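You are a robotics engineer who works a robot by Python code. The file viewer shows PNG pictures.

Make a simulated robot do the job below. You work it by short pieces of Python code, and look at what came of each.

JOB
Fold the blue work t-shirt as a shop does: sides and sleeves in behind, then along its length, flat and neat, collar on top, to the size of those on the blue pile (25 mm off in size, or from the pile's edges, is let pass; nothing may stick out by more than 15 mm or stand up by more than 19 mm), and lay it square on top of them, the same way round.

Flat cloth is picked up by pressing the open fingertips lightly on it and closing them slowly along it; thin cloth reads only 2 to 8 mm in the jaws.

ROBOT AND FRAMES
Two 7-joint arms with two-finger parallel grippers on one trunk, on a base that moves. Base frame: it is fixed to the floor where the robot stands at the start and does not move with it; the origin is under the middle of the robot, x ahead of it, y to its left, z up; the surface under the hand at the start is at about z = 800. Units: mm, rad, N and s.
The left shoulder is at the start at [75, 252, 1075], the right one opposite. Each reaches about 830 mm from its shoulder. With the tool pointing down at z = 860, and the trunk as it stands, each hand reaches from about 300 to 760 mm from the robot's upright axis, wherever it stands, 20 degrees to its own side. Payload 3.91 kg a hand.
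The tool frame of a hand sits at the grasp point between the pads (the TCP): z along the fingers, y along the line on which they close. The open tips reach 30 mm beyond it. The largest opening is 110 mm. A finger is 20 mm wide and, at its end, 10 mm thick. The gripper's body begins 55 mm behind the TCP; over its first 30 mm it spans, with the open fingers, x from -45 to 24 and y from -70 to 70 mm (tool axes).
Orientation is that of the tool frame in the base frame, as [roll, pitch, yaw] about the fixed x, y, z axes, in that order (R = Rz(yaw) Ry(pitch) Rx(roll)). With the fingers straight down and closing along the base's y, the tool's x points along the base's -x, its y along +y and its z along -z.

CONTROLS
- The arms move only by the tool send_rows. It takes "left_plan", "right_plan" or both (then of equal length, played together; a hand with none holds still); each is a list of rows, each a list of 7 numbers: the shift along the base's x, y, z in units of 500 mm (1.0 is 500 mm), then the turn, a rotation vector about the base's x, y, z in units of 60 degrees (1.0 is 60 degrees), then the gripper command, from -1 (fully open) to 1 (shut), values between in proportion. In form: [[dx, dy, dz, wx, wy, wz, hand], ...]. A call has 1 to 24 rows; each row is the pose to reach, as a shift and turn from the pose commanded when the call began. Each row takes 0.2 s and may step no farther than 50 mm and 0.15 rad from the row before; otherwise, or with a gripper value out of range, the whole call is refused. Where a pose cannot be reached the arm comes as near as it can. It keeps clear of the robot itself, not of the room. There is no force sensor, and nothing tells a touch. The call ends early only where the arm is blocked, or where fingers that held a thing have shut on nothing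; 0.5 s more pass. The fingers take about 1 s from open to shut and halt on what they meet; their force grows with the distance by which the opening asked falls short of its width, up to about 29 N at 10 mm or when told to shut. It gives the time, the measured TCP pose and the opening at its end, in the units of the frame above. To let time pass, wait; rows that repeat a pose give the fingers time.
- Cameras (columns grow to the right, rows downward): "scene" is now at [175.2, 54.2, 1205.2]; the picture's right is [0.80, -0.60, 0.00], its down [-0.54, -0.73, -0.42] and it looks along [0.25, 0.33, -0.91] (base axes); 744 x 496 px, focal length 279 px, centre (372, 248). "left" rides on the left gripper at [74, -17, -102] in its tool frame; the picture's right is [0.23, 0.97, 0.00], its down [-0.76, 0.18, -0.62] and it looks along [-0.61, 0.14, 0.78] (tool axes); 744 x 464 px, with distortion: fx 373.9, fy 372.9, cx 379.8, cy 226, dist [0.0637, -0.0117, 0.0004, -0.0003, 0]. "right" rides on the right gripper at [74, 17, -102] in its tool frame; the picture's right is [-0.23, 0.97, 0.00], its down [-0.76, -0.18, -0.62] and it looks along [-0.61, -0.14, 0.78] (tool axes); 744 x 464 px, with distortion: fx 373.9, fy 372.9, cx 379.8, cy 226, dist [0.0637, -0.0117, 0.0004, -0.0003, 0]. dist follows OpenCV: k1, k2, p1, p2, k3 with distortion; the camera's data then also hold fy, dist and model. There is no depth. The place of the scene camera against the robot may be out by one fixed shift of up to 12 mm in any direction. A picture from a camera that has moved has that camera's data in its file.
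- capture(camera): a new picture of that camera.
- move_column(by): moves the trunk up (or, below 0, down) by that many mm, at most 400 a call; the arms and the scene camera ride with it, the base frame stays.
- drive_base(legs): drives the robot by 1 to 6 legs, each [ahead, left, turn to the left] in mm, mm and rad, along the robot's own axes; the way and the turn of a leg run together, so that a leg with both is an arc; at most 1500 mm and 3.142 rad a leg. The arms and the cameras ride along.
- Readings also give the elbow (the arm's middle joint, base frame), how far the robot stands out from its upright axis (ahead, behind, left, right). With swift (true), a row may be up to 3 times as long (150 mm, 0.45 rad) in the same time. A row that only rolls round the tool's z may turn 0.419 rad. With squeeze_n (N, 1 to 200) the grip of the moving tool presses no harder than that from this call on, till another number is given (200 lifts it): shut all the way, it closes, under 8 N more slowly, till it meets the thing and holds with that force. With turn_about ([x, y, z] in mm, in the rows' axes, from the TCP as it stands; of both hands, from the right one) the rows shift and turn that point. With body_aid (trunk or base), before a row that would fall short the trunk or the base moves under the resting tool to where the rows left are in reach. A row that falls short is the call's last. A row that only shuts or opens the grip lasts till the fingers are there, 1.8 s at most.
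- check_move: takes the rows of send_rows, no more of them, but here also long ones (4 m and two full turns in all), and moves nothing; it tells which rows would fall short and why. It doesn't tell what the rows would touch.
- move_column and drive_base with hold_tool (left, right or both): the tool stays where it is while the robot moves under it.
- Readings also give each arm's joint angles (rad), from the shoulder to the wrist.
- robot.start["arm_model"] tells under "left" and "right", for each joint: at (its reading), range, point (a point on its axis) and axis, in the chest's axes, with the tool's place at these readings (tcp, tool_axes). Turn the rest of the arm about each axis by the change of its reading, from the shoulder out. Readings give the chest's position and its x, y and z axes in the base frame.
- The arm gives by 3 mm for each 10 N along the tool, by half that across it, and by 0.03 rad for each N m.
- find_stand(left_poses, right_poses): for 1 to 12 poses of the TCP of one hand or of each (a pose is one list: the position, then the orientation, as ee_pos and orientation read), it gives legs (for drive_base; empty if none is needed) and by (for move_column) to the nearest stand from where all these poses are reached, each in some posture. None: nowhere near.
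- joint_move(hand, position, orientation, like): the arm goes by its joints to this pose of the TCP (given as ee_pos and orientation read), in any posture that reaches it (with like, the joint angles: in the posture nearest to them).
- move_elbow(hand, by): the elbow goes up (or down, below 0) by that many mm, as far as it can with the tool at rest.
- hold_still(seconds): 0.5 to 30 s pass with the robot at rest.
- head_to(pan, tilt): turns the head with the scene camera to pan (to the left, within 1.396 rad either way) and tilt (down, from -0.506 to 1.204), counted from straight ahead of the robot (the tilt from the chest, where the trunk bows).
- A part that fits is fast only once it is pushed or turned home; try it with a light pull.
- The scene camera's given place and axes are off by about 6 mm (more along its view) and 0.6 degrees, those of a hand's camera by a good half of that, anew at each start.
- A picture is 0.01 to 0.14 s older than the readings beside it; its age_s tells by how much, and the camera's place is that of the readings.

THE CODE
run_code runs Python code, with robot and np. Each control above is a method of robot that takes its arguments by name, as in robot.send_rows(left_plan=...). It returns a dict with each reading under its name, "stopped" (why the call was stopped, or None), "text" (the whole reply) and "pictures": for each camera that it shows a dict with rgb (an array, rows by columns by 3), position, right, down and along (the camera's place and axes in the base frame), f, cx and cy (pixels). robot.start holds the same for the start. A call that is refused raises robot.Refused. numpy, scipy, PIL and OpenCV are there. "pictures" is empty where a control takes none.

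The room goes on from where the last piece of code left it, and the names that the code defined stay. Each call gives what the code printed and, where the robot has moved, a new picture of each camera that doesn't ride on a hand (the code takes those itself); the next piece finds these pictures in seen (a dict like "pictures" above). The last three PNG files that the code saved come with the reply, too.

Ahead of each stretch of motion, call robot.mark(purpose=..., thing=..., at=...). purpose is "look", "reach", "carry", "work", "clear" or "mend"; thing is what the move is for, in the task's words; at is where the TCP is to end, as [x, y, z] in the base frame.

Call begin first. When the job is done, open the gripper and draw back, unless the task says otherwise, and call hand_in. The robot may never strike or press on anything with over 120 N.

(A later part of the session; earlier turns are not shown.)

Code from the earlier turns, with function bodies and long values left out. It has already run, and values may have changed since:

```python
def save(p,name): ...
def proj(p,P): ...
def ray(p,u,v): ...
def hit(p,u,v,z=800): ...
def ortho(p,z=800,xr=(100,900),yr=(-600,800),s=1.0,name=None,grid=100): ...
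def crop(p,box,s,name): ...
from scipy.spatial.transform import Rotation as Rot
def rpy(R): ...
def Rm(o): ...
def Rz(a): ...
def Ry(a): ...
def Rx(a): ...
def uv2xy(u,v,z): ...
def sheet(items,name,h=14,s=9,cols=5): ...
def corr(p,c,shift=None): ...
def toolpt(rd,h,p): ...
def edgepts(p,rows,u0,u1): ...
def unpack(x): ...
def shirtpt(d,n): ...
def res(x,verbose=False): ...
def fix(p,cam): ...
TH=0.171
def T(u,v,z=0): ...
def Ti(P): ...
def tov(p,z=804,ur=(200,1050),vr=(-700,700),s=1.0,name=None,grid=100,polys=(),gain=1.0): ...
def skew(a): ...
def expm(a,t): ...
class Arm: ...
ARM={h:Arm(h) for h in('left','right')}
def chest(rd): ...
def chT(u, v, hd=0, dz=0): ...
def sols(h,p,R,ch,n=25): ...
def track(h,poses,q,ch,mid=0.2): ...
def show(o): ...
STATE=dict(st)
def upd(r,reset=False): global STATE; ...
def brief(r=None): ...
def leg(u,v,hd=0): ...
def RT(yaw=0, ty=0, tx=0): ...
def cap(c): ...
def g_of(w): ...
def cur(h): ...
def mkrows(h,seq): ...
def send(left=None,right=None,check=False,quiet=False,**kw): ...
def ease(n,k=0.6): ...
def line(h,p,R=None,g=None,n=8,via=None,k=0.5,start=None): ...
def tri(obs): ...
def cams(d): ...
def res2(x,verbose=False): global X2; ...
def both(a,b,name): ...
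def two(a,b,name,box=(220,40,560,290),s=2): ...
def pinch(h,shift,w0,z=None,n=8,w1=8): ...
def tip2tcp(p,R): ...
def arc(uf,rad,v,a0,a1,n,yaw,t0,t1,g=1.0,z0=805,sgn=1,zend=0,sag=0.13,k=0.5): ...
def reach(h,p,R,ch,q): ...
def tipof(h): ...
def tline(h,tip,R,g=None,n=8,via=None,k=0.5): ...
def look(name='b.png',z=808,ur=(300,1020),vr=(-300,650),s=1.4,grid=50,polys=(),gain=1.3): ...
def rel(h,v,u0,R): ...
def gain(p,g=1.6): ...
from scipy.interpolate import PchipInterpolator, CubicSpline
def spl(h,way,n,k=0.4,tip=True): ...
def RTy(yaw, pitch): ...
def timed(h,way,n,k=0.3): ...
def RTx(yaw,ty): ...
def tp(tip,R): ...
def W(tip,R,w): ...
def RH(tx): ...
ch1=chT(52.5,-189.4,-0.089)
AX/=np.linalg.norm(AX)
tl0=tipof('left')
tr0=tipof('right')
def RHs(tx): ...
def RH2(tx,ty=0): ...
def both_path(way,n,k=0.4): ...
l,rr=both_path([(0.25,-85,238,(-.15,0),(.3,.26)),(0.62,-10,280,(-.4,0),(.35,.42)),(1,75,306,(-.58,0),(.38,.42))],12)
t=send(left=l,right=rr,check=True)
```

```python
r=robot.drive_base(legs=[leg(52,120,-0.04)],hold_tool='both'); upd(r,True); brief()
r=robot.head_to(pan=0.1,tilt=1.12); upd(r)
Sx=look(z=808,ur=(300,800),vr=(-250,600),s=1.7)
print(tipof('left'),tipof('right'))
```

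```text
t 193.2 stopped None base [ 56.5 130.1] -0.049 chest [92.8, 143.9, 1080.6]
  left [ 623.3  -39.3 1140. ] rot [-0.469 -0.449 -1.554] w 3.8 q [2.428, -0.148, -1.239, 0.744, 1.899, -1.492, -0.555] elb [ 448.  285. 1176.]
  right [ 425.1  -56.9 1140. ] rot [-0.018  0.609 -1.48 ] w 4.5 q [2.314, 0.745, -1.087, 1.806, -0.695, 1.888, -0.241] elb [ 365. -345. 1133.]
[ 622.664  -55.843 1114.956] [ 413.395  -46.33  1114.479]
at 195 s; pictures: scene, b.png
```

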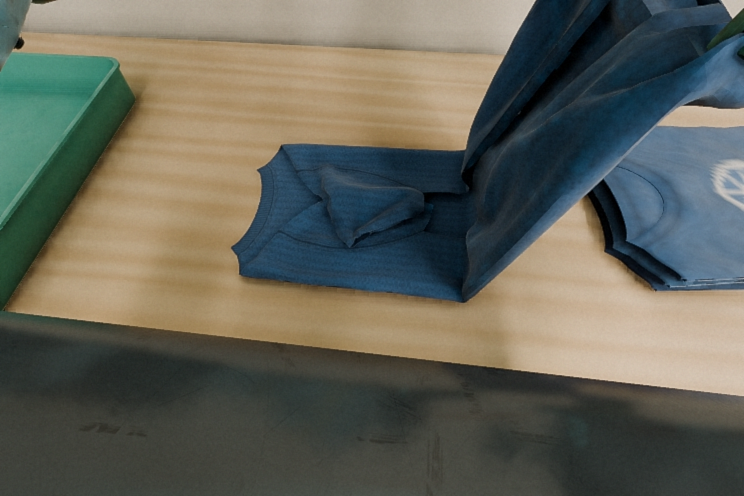

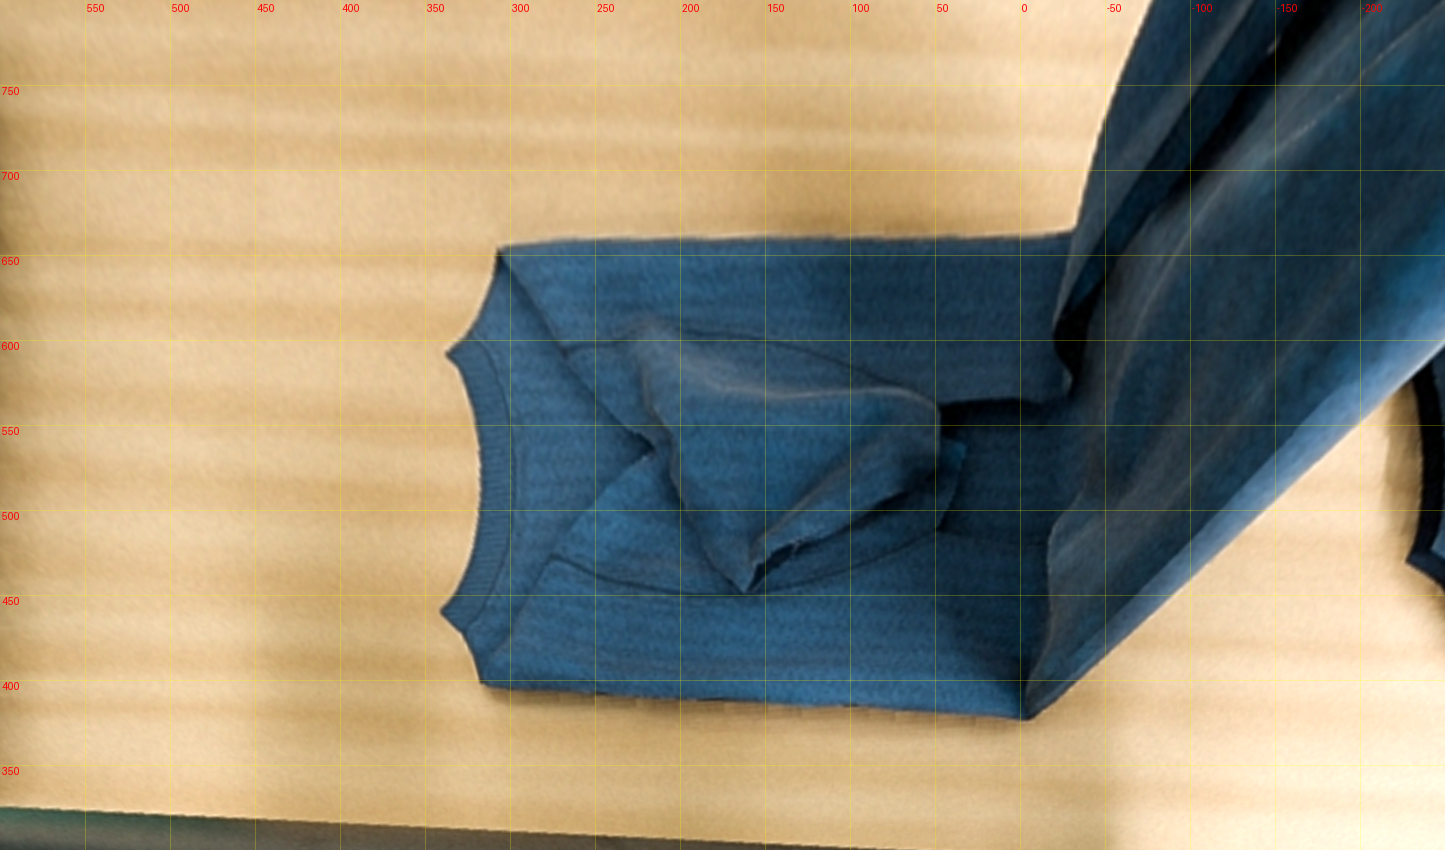

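```python
def UU(h,v): return (620 if h=='left' else 410)+0.028*(v+130)
def hem(h,way,n,k=0.4): return timed(h,[(w[0],(UU(h,w[1]),w[1],809+w[2]),RH2(*w[3])) for w in way],n,k)
l=hem('left',[(0.18,-45,310,(-.58,0)),(0.55,45,225,(-.7,0)),(1,150,122,(-.85,0))],14)
rr=hem('right',[(0.18,-50,280,(.3,.38)),(0.55,38,212,(0.0,.25)),(1,150,120,(-.4,.1))],14)
t=send(left=l,right=rr,check=True)
for h,sq,te in(('left',l,-0.95),('right',rr,-0.8)): show(track(h,[sq[-1][:2],tp((UU(h,280),280,838),RH2(te))],STATE[h+'_joint angles'],chT(56,290,0)))
if 'every' in t:
    r=send(left=l,right=rr)
    La=cap('left');Ra=cap('right'); both(gain(La,1.4),gain(Ra,1.4),'a.png')
    Sx=look(z=815,ur=(300,800),vr=(-250,600),s=1.7)
```

```text
every row is in reach
    [ 1.91  0.14 -1.23  1.26  1.75 -1.07 -0.63] 0.0 0.0 elbow [ 457.  562. 1017.]
    [ 1.62  0.45 -1.11  1.41  1.81 -1.06 -0.94] 0.0 0.0 elbow [407. 664. 938.]
    [ 2.45  0.42 -1.73  2.09 -1.18  1.8   0.11] 0.0 0.0 elbow [ 429.  -71. 1173.]
    [ 2.33 -0.29 -2.01  1.52 -1.19  1.88  0.15] 0.0 0.0 elbow [ 435.  161. 1127.]
t 198.1 stopped None base [ 56.5 130.1] -0.049 chest [93.0, 143.9, 1080.2]
  left [628.2 172.6 950.8] rot [-0.676 -0.657 -1.496] w 3.8 q [1.864, 0.637, -1.166, 1.59, 1.897, -1.147, -0.723] elb [ 431.  538. 1008.]
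  right [421.7 161.6 956.4] rot [-0.401 -0.228 -1.598] w 4.5 q [2.499, -0.129, -1.735, 1.606, -1.063, 1.749, 0.096] elb [ 429.  -69. 1184.]
at 199 s; pictures: scene, a.png, b.png
```

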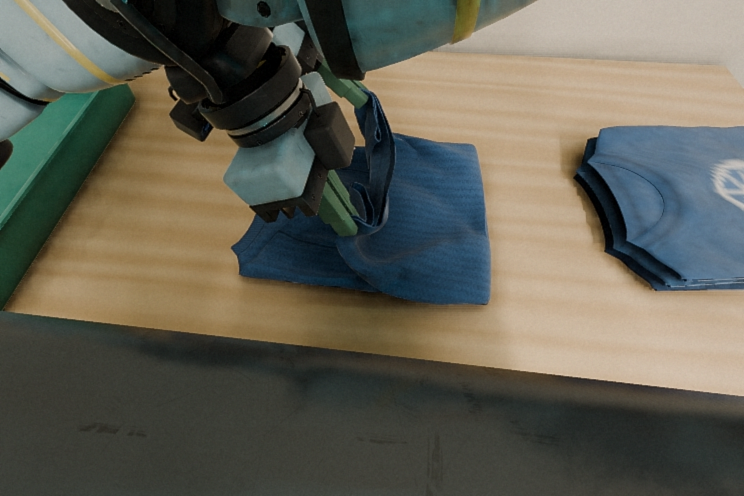

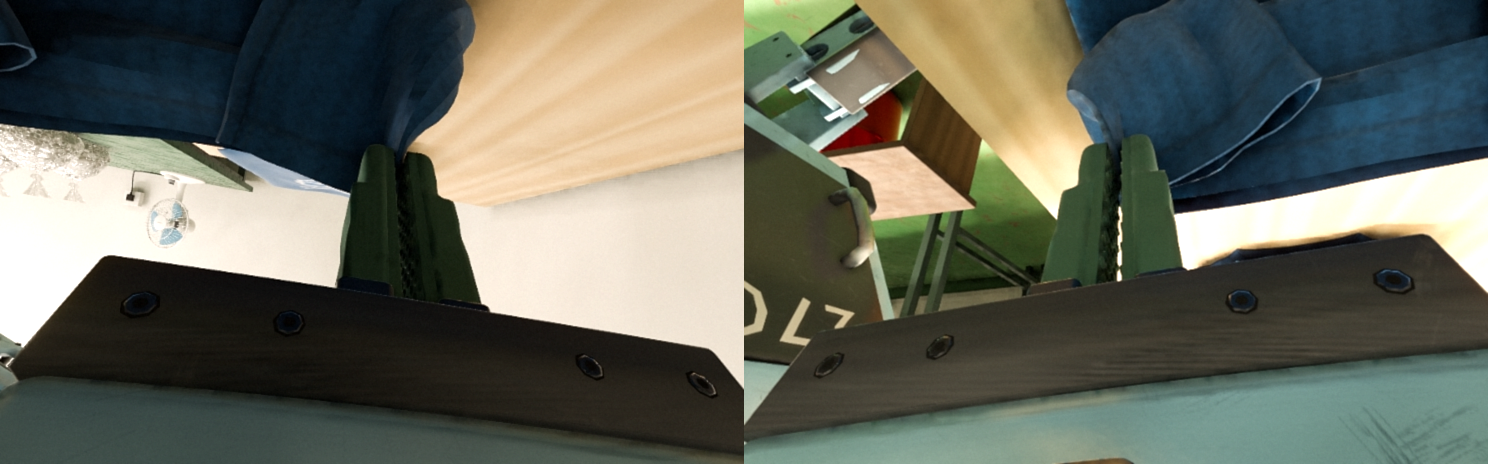

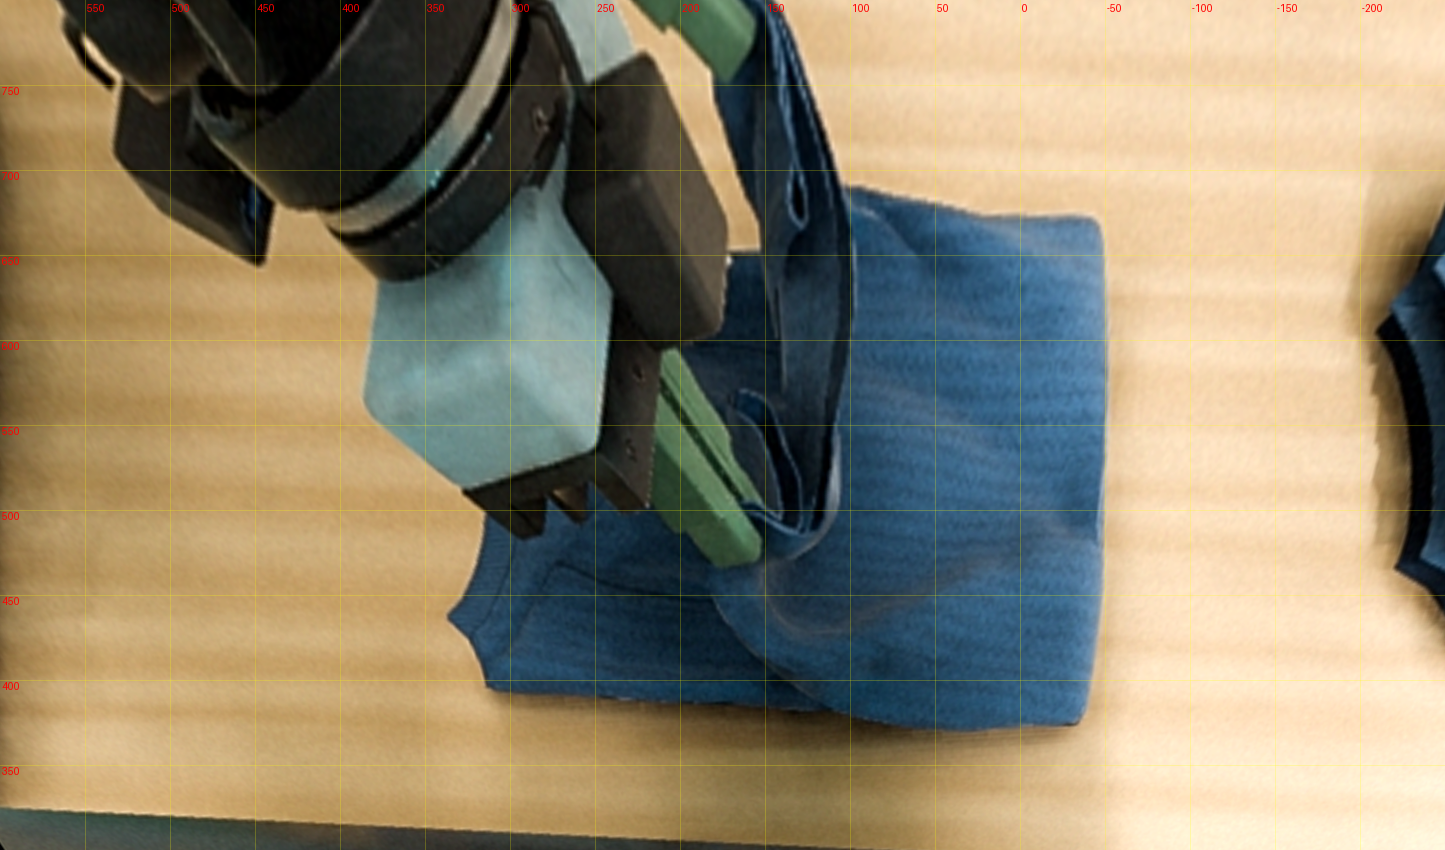

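```python
r=robot.drive_base(legs=[leg(56,290,0.0)],hold_tool='both'); upd(r,True); brief()
if STATE['left_elbow'][2]<1050:
    r=robot.move_elbow(hand='left',by=float(1090-STATE['left_elbow'][2])); upd(r); brief()
Sx=look(z=815,ur=(300,800),vr=(-250,600),s=1.7)
```

```text
t 202.0 stopped stopped in leg 1: the robot was blocked (the scanner: something stands in the base's way); the commanded pose is now the measured one base [ 55.4 154.3] -0.036 chest [88.2, 171.2, 1080.3]
  left [628.3 170.3 950.8] rot [-0.678 -0.655 -1.496] w 3.8 q [1.876, 0.552, -1.18, 1.555, 1.859, -1.133, -0.682] elb [ 441.  544. 1007.]
  right [420.7 159.1 956.1] rot [-0.398 -0.228 -1.598] w 4.5 q [2.503, -0.03, -1.737, 1.719, -1.072, 1.737, 0.115] elb [ 434.  -72. 1187.]
t 203.3 stopped None base [ 55.4 154.3] -0.036 chest [88.1, 171.1, 1081.0]
  left [628.6 170.1 950.7] rot [-0.68  -0.657 -1.498] w 3.8 q [2.215, 0.592, -1.688, 1.553, 2.257, -0.853, -0.862] elb [ 442.  554. 1093.]
  right [420.7 159.  956. ] rot [-0.398 -0.228 -1.598] w 4.5 q [2.501, -0.03, -1.738, 1.719, -1.073, 1.735, 0.115] elb [ 434.  -72. 1187.]
at 204 s; pictures: scene, b.png
```

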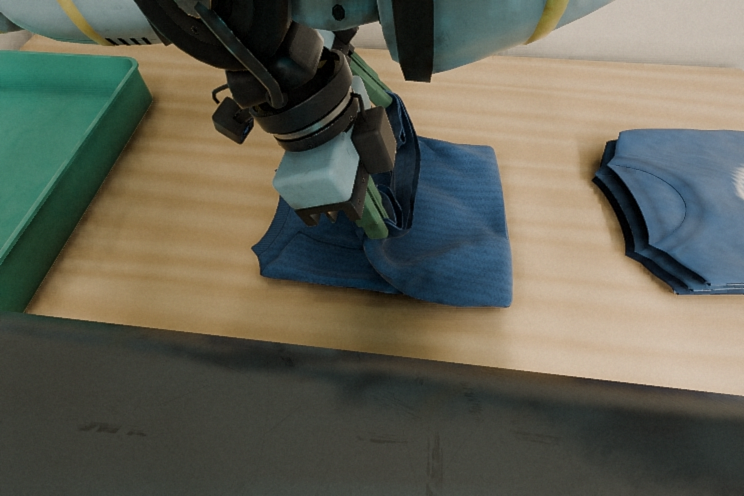

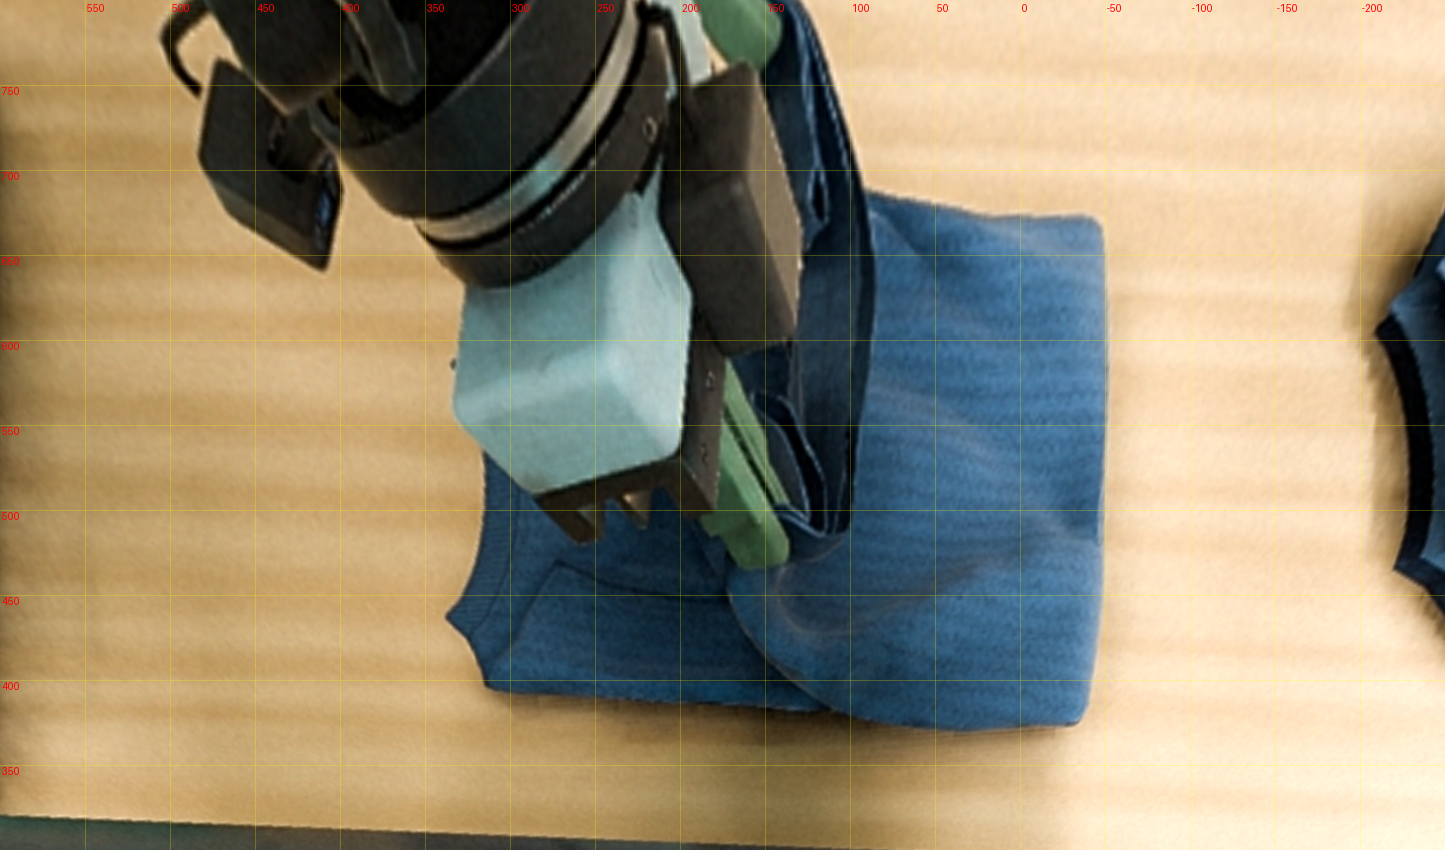

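```python
import inspect
print(brief() if callable(brief) else '')
```

```text
t 203.3 stopped None base [ 55.4 154.3] -0.036 chest [88.1, 171.1, 1081.0]
  left [628.6 170.1 950.7] rot [-0.68  -0.657 -1.498] w 3.8 q [2.215, 0.592, -1.688, 1.553, 2.257, -0.853, -0.862] elb [ 442.  554. 1093.]
  right [420.7 159.  956. ] rot [-0.398 -0.228 -1.598] w 4.5 q [2.501, -0.03, -1.738, 1.719, -1.073, 1.735, 0.115] elb [ 434.  -72. 1187.]
None
at 204 s; pictures: none, as the robot has not moved
```

```python
p=look('b.png',z=812,ur=(250,1000),vr=(-650,600),s=1.1)
from PIL import Image
Image.fromarray(p['rgb']).resize((1488,992),Image.LANCZOS).save('a.png')
pl=cap('left');pr=cap('right')
Image.fromarray(np.hstack([pl['rgb'],pr['rgb']])).save('c.png')
print(STATE.keys())
print(STATE['text'])
```

```text
dict_keys(['stopped', 'text', 't', 'left_ee_pos', 'left_orientation', 'left_grip_width', 'left_joint angles', 'left_elbow', 'right_ee_pos', 'right_orientation', 'right_grip_width', 'right_joint angles', 'right_elbow', 'trunk travel left (down, up)', 'robot x, y, heading', 'stands out', 'chest position', 'chest axes', 'head pan, tilt'])
t: 203.3
left_ee_pos: [590.5, 274.6, 950.7]
left_orientation: [-3.142, 0.852, 1.707]
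left_grip_width: 3.8
left_joint angles: [2.215, 0.592, -1.688, 1.553, 2.257, -0.853, -0.862]
left_elbow: [341.1, 620.9, 1092.9]
right_ee_pos: [387.5, 228.3, 956.0]
right_orientation: [-3.039, 0.398, 1.71]
right_grip_width: 4.5
right_joint angles: [2.501, -0.03, -1.738, 1.719, -1.073, 1.735, 0.115]
right_elbow: [440.0, 3.1, 1186.8]
trunk travel left (down, up): [-333.0, 181.0]
robot x, y, heading: [28.3, 161.5, 0.135]
stands out: [620.0, 310.0, 480.0, 310.0]
chest position: [88.1, 171.1, 1081.0]
chest axes: [[0.8431, 0.111, -0.5262], [-0.1305, 0.9915, 0.0001], [0.5217, 0.0686, 0.8504]]
head pan, tilt: [0.101, 1.121]
at 204 s; pictures: b.png, a.png, c.png
```

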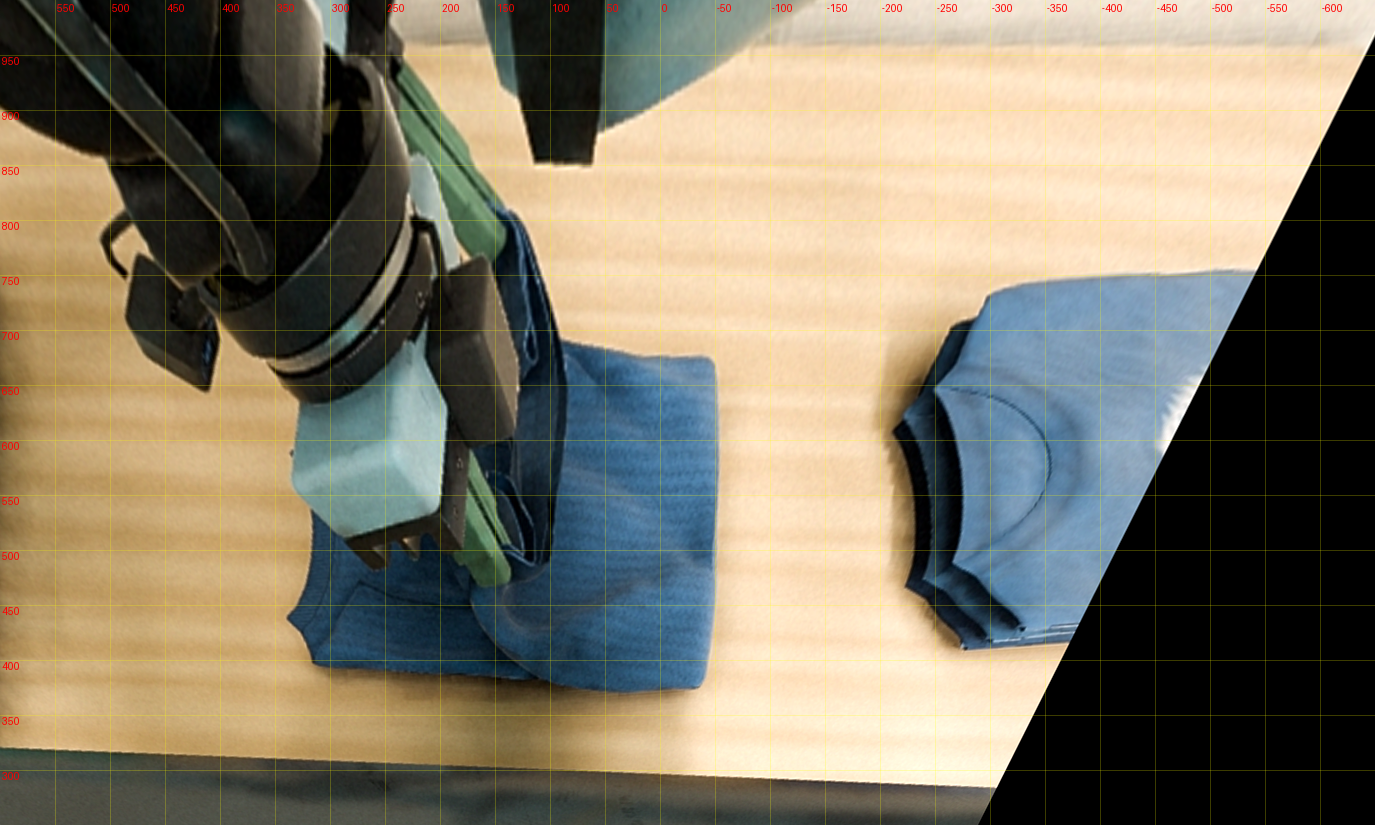

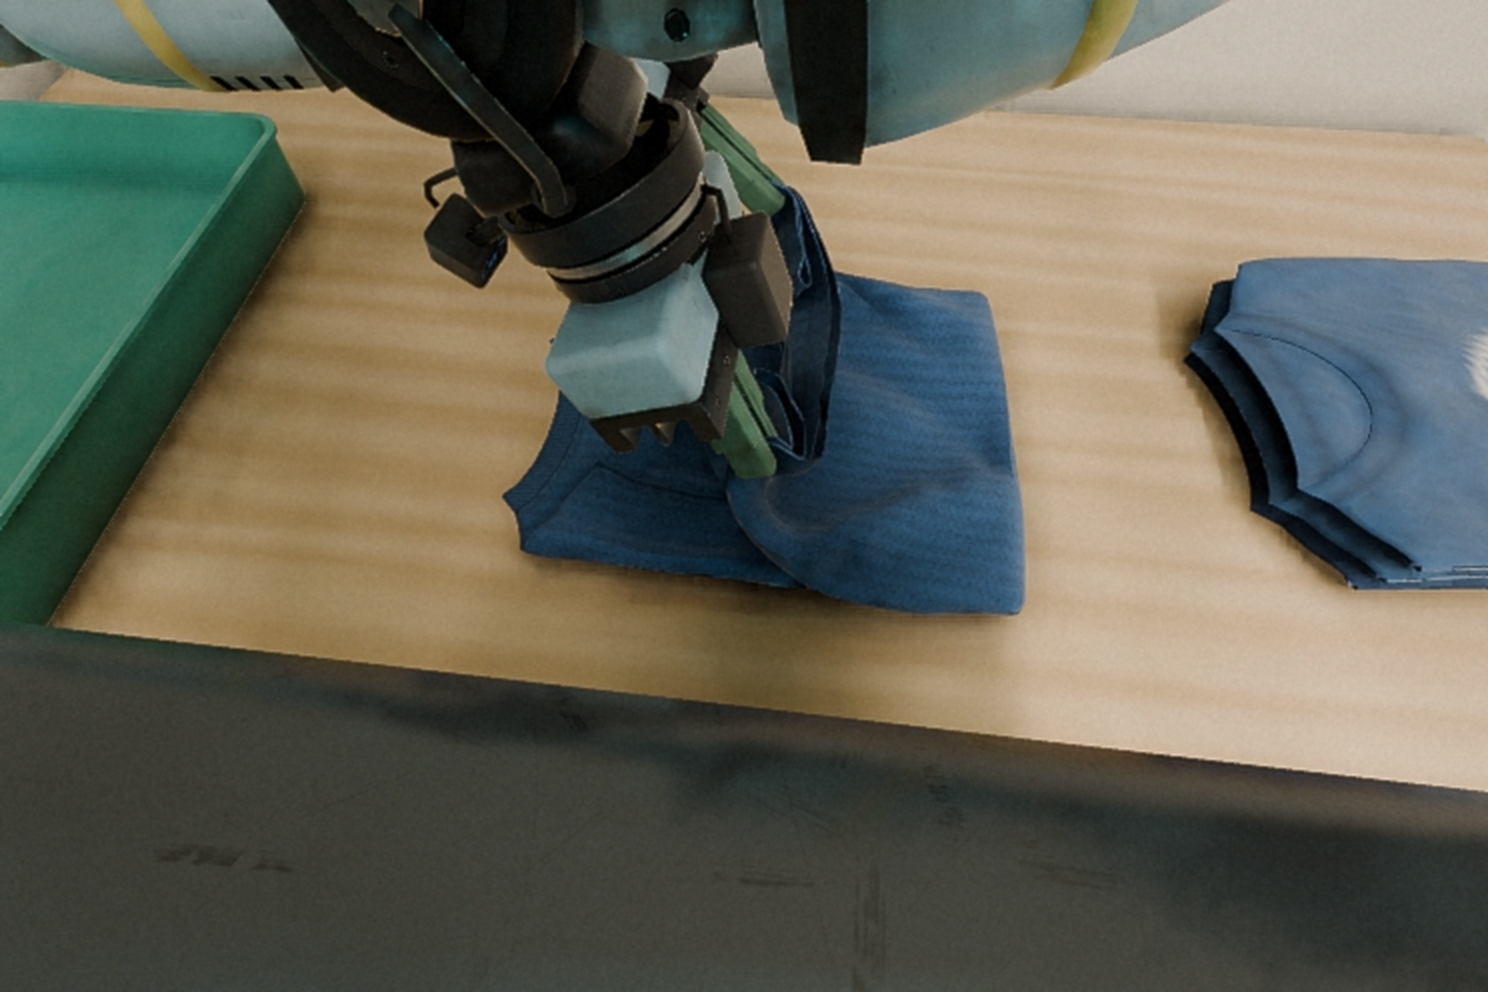

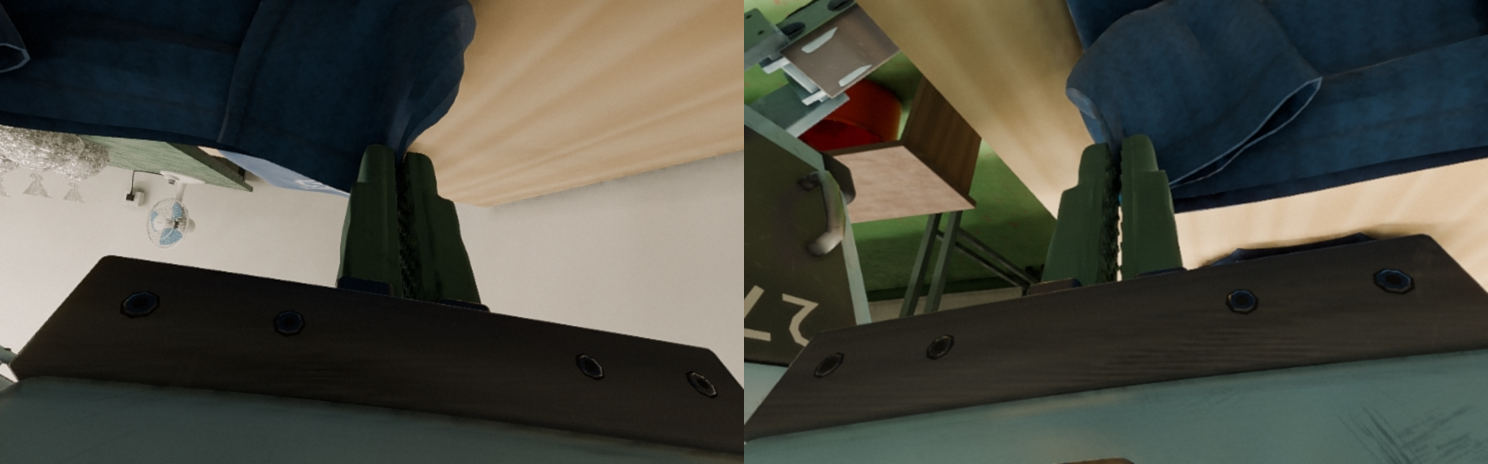

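```python
def chnow():
    return Ti(STATE['chest position']),Rz(-TH)@np.array(STATE['chest axes']).T
ch=chnow()
qL=np.array(STATE['left_joint angles']);qR=np.array(STATE['right_joint angles'])
print(ARM['left'].fk(qL,ch)[0],ARM['right'].fk(qR,ch)[0])
def RR(rho,tx=0,ty=0): return Rx(tx)@Ry(ty)@Rz(rho)@RH2(0)
def path(h,way,n,k=0.3):
    """way: (frac, tip, (rho,tx,ty)) incl. frac 0"""
    t=[w[0] for w in way]; fp=PchipInterpolator(t,np.array([w[1] for w in way],float)); fa=PchipInterpolator(t,np.array([w[2] for w in way],float))
    g=cur(h)[2]
    return [(tip2tcp(fp(s),RR(*fa(s))),RR(*fa(s)),g) for s in np.clip(ease(n,k),0,1)]
for tx,ty in[(0,0),(0.3,0),(-0.3,0),(0,0.3),(0,-0.3),(-0.3,0.3),(0.3,-0.3)]:
    sq=path('left',[(0,tipof('left'),(0,-0.85,0)),(0.5,(630,220,895),(-1.5,-0.2+tx/2,ty/2)),(1,(631,288,835),(-3.0,tx,ty))],30,0)
    o=track('left',[(a,b) for a,b,_ in sq],qL,ch)
    ok=[i for i,x in enumerate(o) if x[1]<2 and x[2]<0.02]
    i=ok[-1]; print(tx,ty,i,'e',(-sq[i][1][:,0]).round(2),o[i][0].round(2),o[i][3][3].round(0))
sq=path('right',[(0,tipof('right'),(0,-0.4,0.1)),(0.5,(420,220,895),(1.5,-0.2,0)),(1,(421,288,835),(3.1,0,0))],30,0)
show(track('right',[(a,b) for a,b,_ in sq],qR,ch)[::3])
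```

```text
[628.585 170.177 950.442] [420.568 159.12  956.59 ]
0 0 23 e [-0.65  0.76 -0.03] [ 2.13  0.49 -1.55  1.52  1.6  -1.56 -2.94] [ 455.  524. 1074.]
0.3 0 23 e [-0.65  0.74  0.15] [ 2.23  0.35 -1.71  1.43  1.6  -1.67 -2.89] [ 468.  477. 1102.]
-0.3 0 22 e [-0.73  0.66 -0.21] [ 1.98  0.61 -1.34  1.58  1.62 -1.46 -2.92] [ 436.  561. 1035.]
0 0.3 22 e [-0.71  0.7   0.13] [ 1.97  0.36 -1.27  1.25  1.57 -1.86 -2.97] [ 465.  484. 1030.]
0 -0.3 25 e [-0.47  0.87 -0.14] [ 2.21  0.59 -1.69  1.78  1.38 -1.38 -2.94] [ 442.  552. 1091.]
-0.3 0.3 21 e [-0.77  0.64 -0.03] [ 1.97  0.49 -1.29  1.32  1.76 -1.64 -2.96] [ 453.  524. 1031.]
0.3 -0.3 26 e [-0.39  0.91  0.14] [ 2.53  0.32 -2.15  1.7   1.57 -1.28 -2.97] [ 451.  472. 1182.]
    [ 2.5  -0.04 -1.74  1.72 -1.09  1.72  0.03] 0.0 0.0 elbow [ 434.  -68. 1188.]
    [ 2.49 -0.06 -1.72  1.72 -1.13  1.7  -0.25] 0.0 0.0 elbow [ 435.  -62. 1183.]
    [ 2.47 -0.08 -1.71  1.72 -1.18  1.67 -0.53] 0.0 0.0 elbow [ 437.  -56. 1177.]
    [ 2.44 -0.1  -1.69  1.71 -1.22  1.64 -0.82] 0.0 0.0 elbow [ 438.  -50. 1170.]
    [ 2.42 -0.11 -1.69  1.7  -1.26  1.62 -1.11] 0.0 0.0 elbow [ 440.  -44. 1161.]
    [ 2.38 -0.13 -1.68  1.68 -1.3   1.59 -1.41] 0.0 0.0 elbow [ 442.  -39. 1151.]
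    [ 2.35 -0.14 -1.67  1.67 -1.34  1.57 -1.72] 0.0 0.0 elbow [ 443.  -35. 1139.]
    [ 2.3  -0.16 -1.66  1.65 -1.38  1.54 -2.03] 0.0 0.0 elbow [ 445.  -30. 1125.]
    [ 2.26 -0.17 -1.66  1.63 -1.44  1.52 -2.35] 0.0 0.0 elbow [ 446.  -25. 1110.]
    [ 2.21 -0.19 -1.66  1.61 -1.49  1.49 -2.67] 0.0 0.0 elbow [ 447.  -21. 1094.]
at 204 s; pictures: none, as the robot has not moved
```

```python
wl=[(0,tipof('left'),(0,-0.85,0)),(0.35,(631,195,905),(-0.9,-0.45,-0.03)),(0.7,(633,243,876),(-1.9,0.0,-0.1)),(1,(633,287,836),(-2.5,0.15,-0.15))]
wr=[(0,tipof('right'),(0,-0.4,0.1)),(0.35,(418,195,905),(1.1,-0.25,0.05)),(0.7,(419,243,876),(2.25,-0.05,0)),(1,(421,287,836),(3.0,0,0))]
sl=path('left',wl,24,0);sr=path('right',wr,24,0)
t=send(left=sl,right=sr,check=True)
def steps(s,h):
    p,R,_=cur(h); o=[]
    for a,b,_ in s:
        o.append((np.linalg.norm(a-p),np.linalg.norm(Rot.from_matrix(b@R.T).as_rotvec()))); p,R=a,b
    return np.array(o).max(0).round(3)
print(steps(sl,'left'),steps(sr,'right'))
```

```text
every row is in reach
[8.858 0.144] [8.958 0.147]
at 204 s; pictures: scene
```

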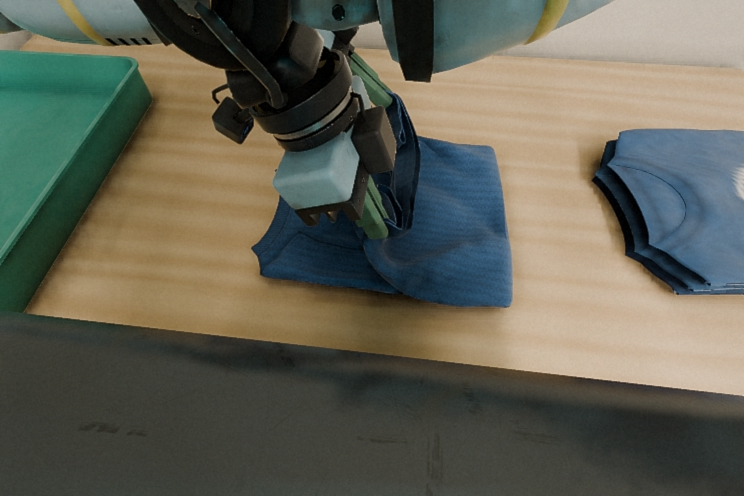

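```python
wl=[(0,tipof('left'),(0,-0.85,0)),(0.5,(631,195,910),(-1.2,-0.3,-0.05)),(1,(633,236,876),(-2.45,0.15,-0.15))]
wr=[(0,tipof('right'),(0,-0.4,0.1)),(0.5,(418,195,910),(1.48,-0.15,0.03)),(1,(419,236,876),(2.95,0,0))]
sl=path('left',wl,24,0.15);sr=path('right',wr,24,0.15)
print(steps(sl,'left'),steps(sr,'right'))
t=send(left=sl,right=sr,check=True)
if 'every' in t and max(steps(sl,'left')[1],steps(sr,'right')[1])<0.15:
    robot.mark(purpose='work',thing='blue work t-shirt: fold the hem up to the collar',at=list(T(633,287,866)))
    send(left=sl,right=sr)
    p=look('b.png',z=815,ur=(300,800),vr=(-150,450),s=2)
    pl=cap('left');pr=cap('right');both(pl,pr,'c.png')
    crop(p,(200,60,560,340),4,'a.png')
```

```text
[3.748 0.122] [4.272 0.135]
every row is in reach
t 209.1 stopped None base [ 55.4 154.3] -0.036 chest [88.2, 171.1, 1081.2]
  left [627.9 231.5 905.4] rot [-0.082 -0.252  2.21 ] w 3.5 q [2.395, 0.328, -1.885, 1.548, 1.639, -1.45, -2.838] elb [ 461.  472. 1148.]
  right [419.5 236.5 906.2] rot [-0.003  0.001  1.353] w 4.2 q [2.159, -0.038, -1.524, 1.787, -1.529, 1.611, -2.707] elb [ 456.  -70. 1083.]
at 209 s; pictures: scene, b.png, c.png, a.png
```

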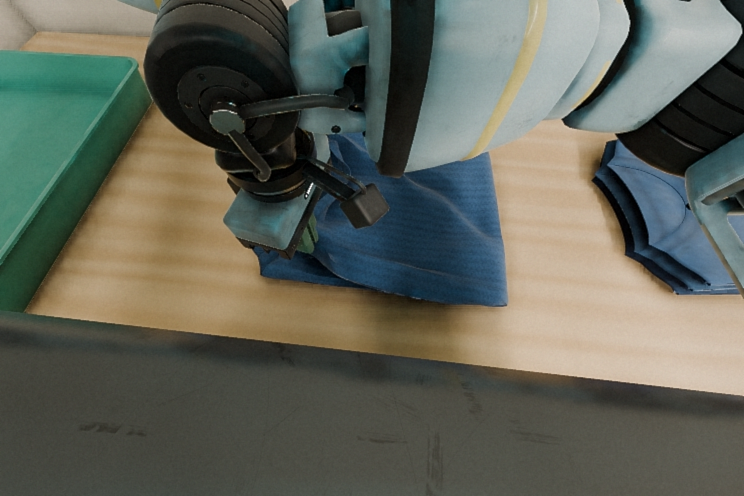

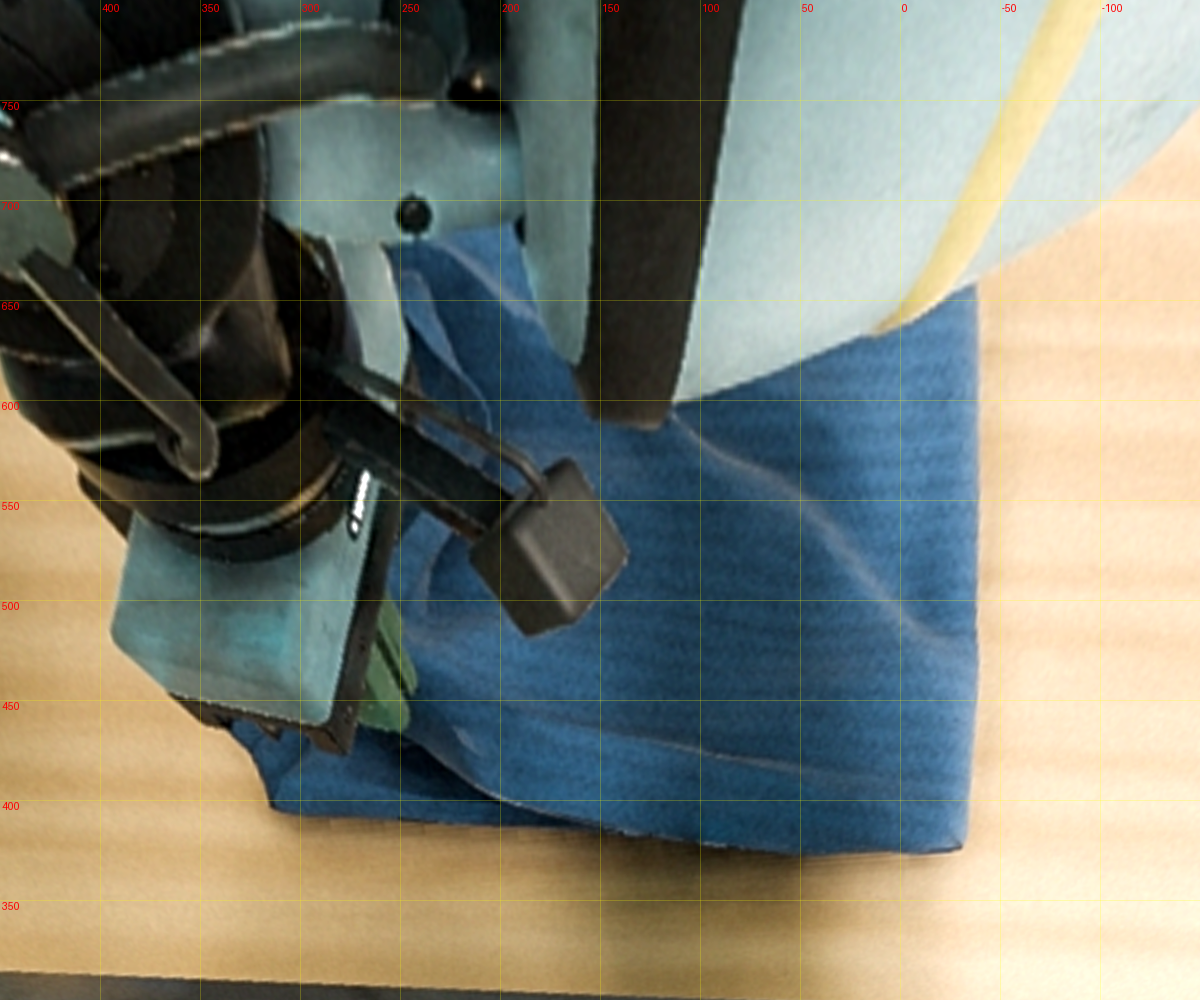

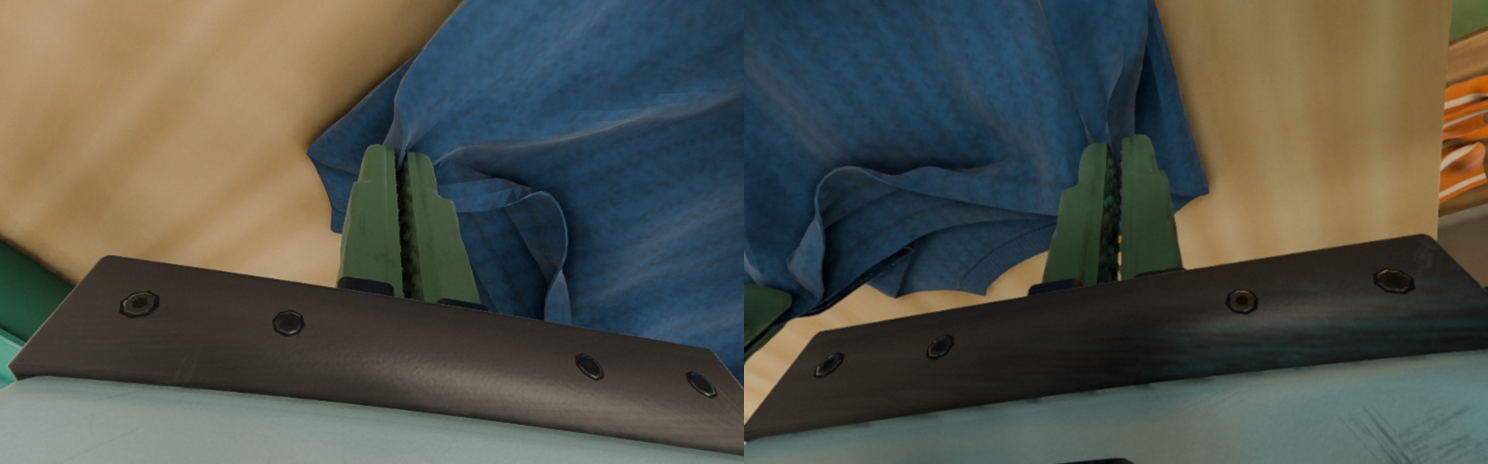

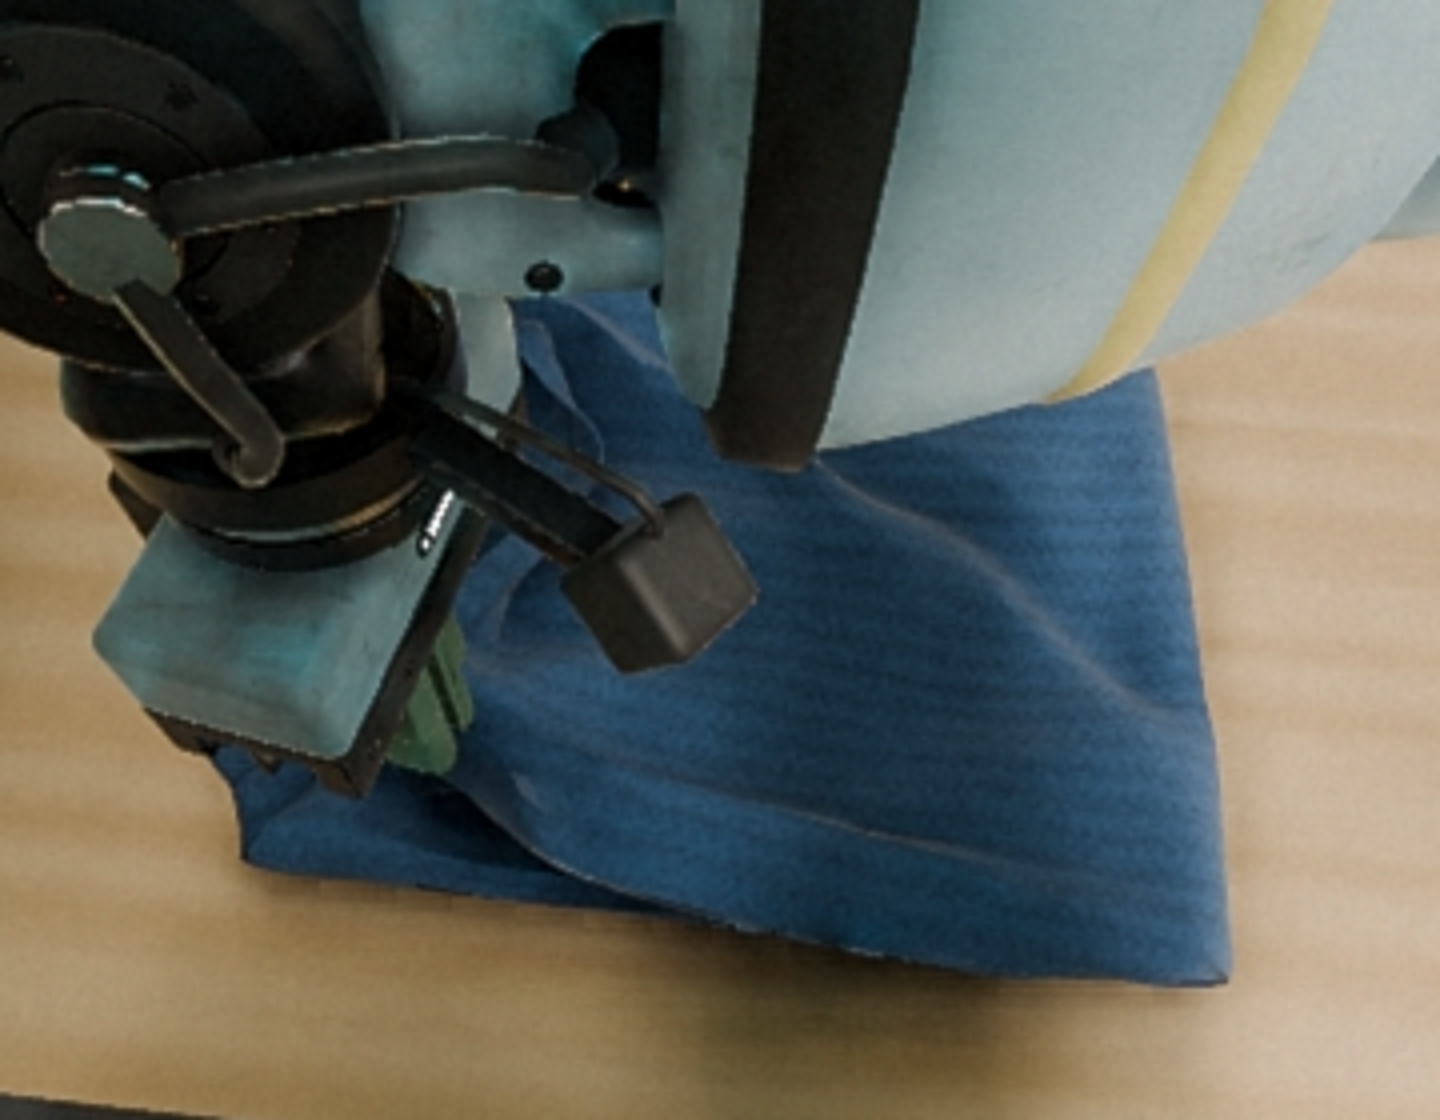

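```python
def gsave(p,box,s,name,g=1.9):
    I=Image.fromarray(np.clip(255*(p['rgb']/255.)**0.75*1.15,0,255).astype(np.uint8)).crop(box); I.resize((int(I.width*s),int(I.height*s)),Image.BICUBIC).save(name)
gsave(pl,(280,40,680,340),3.2,'a.png');gsave(pr,(0,60,480,360),3,'c.png')
PL=fix(pl,'left');PR=fix(pr,'right')
print(tri([(PL,562,205),(PR,822-744,180)]))
print(tri([(PL,308,150),(PR,860-744,272)]))
print(Ti(hit(PL,308,150,805)),Ti(hit(PR,1209-744,194,805)),Ti(hit(PR,986-744,295,805)),Ti(hit(PR,896-744,297,805)))
```

```text
(array([562.6, 197.5, 846.1]), [array([-5.4,  2.9]), array([-4.4, -4.5])])
(array([648.3, 282.2, 817.5]), [array([ 19. , -13.7]), array([ 5.7, 17.1])])
[647.443 306.412 805.   ] [396.478 319.197 805.   ] [588.326 335.686 805.   ] [652.475 306.333 805.   ]
at 209 s; pictures: a.png, c.png
```

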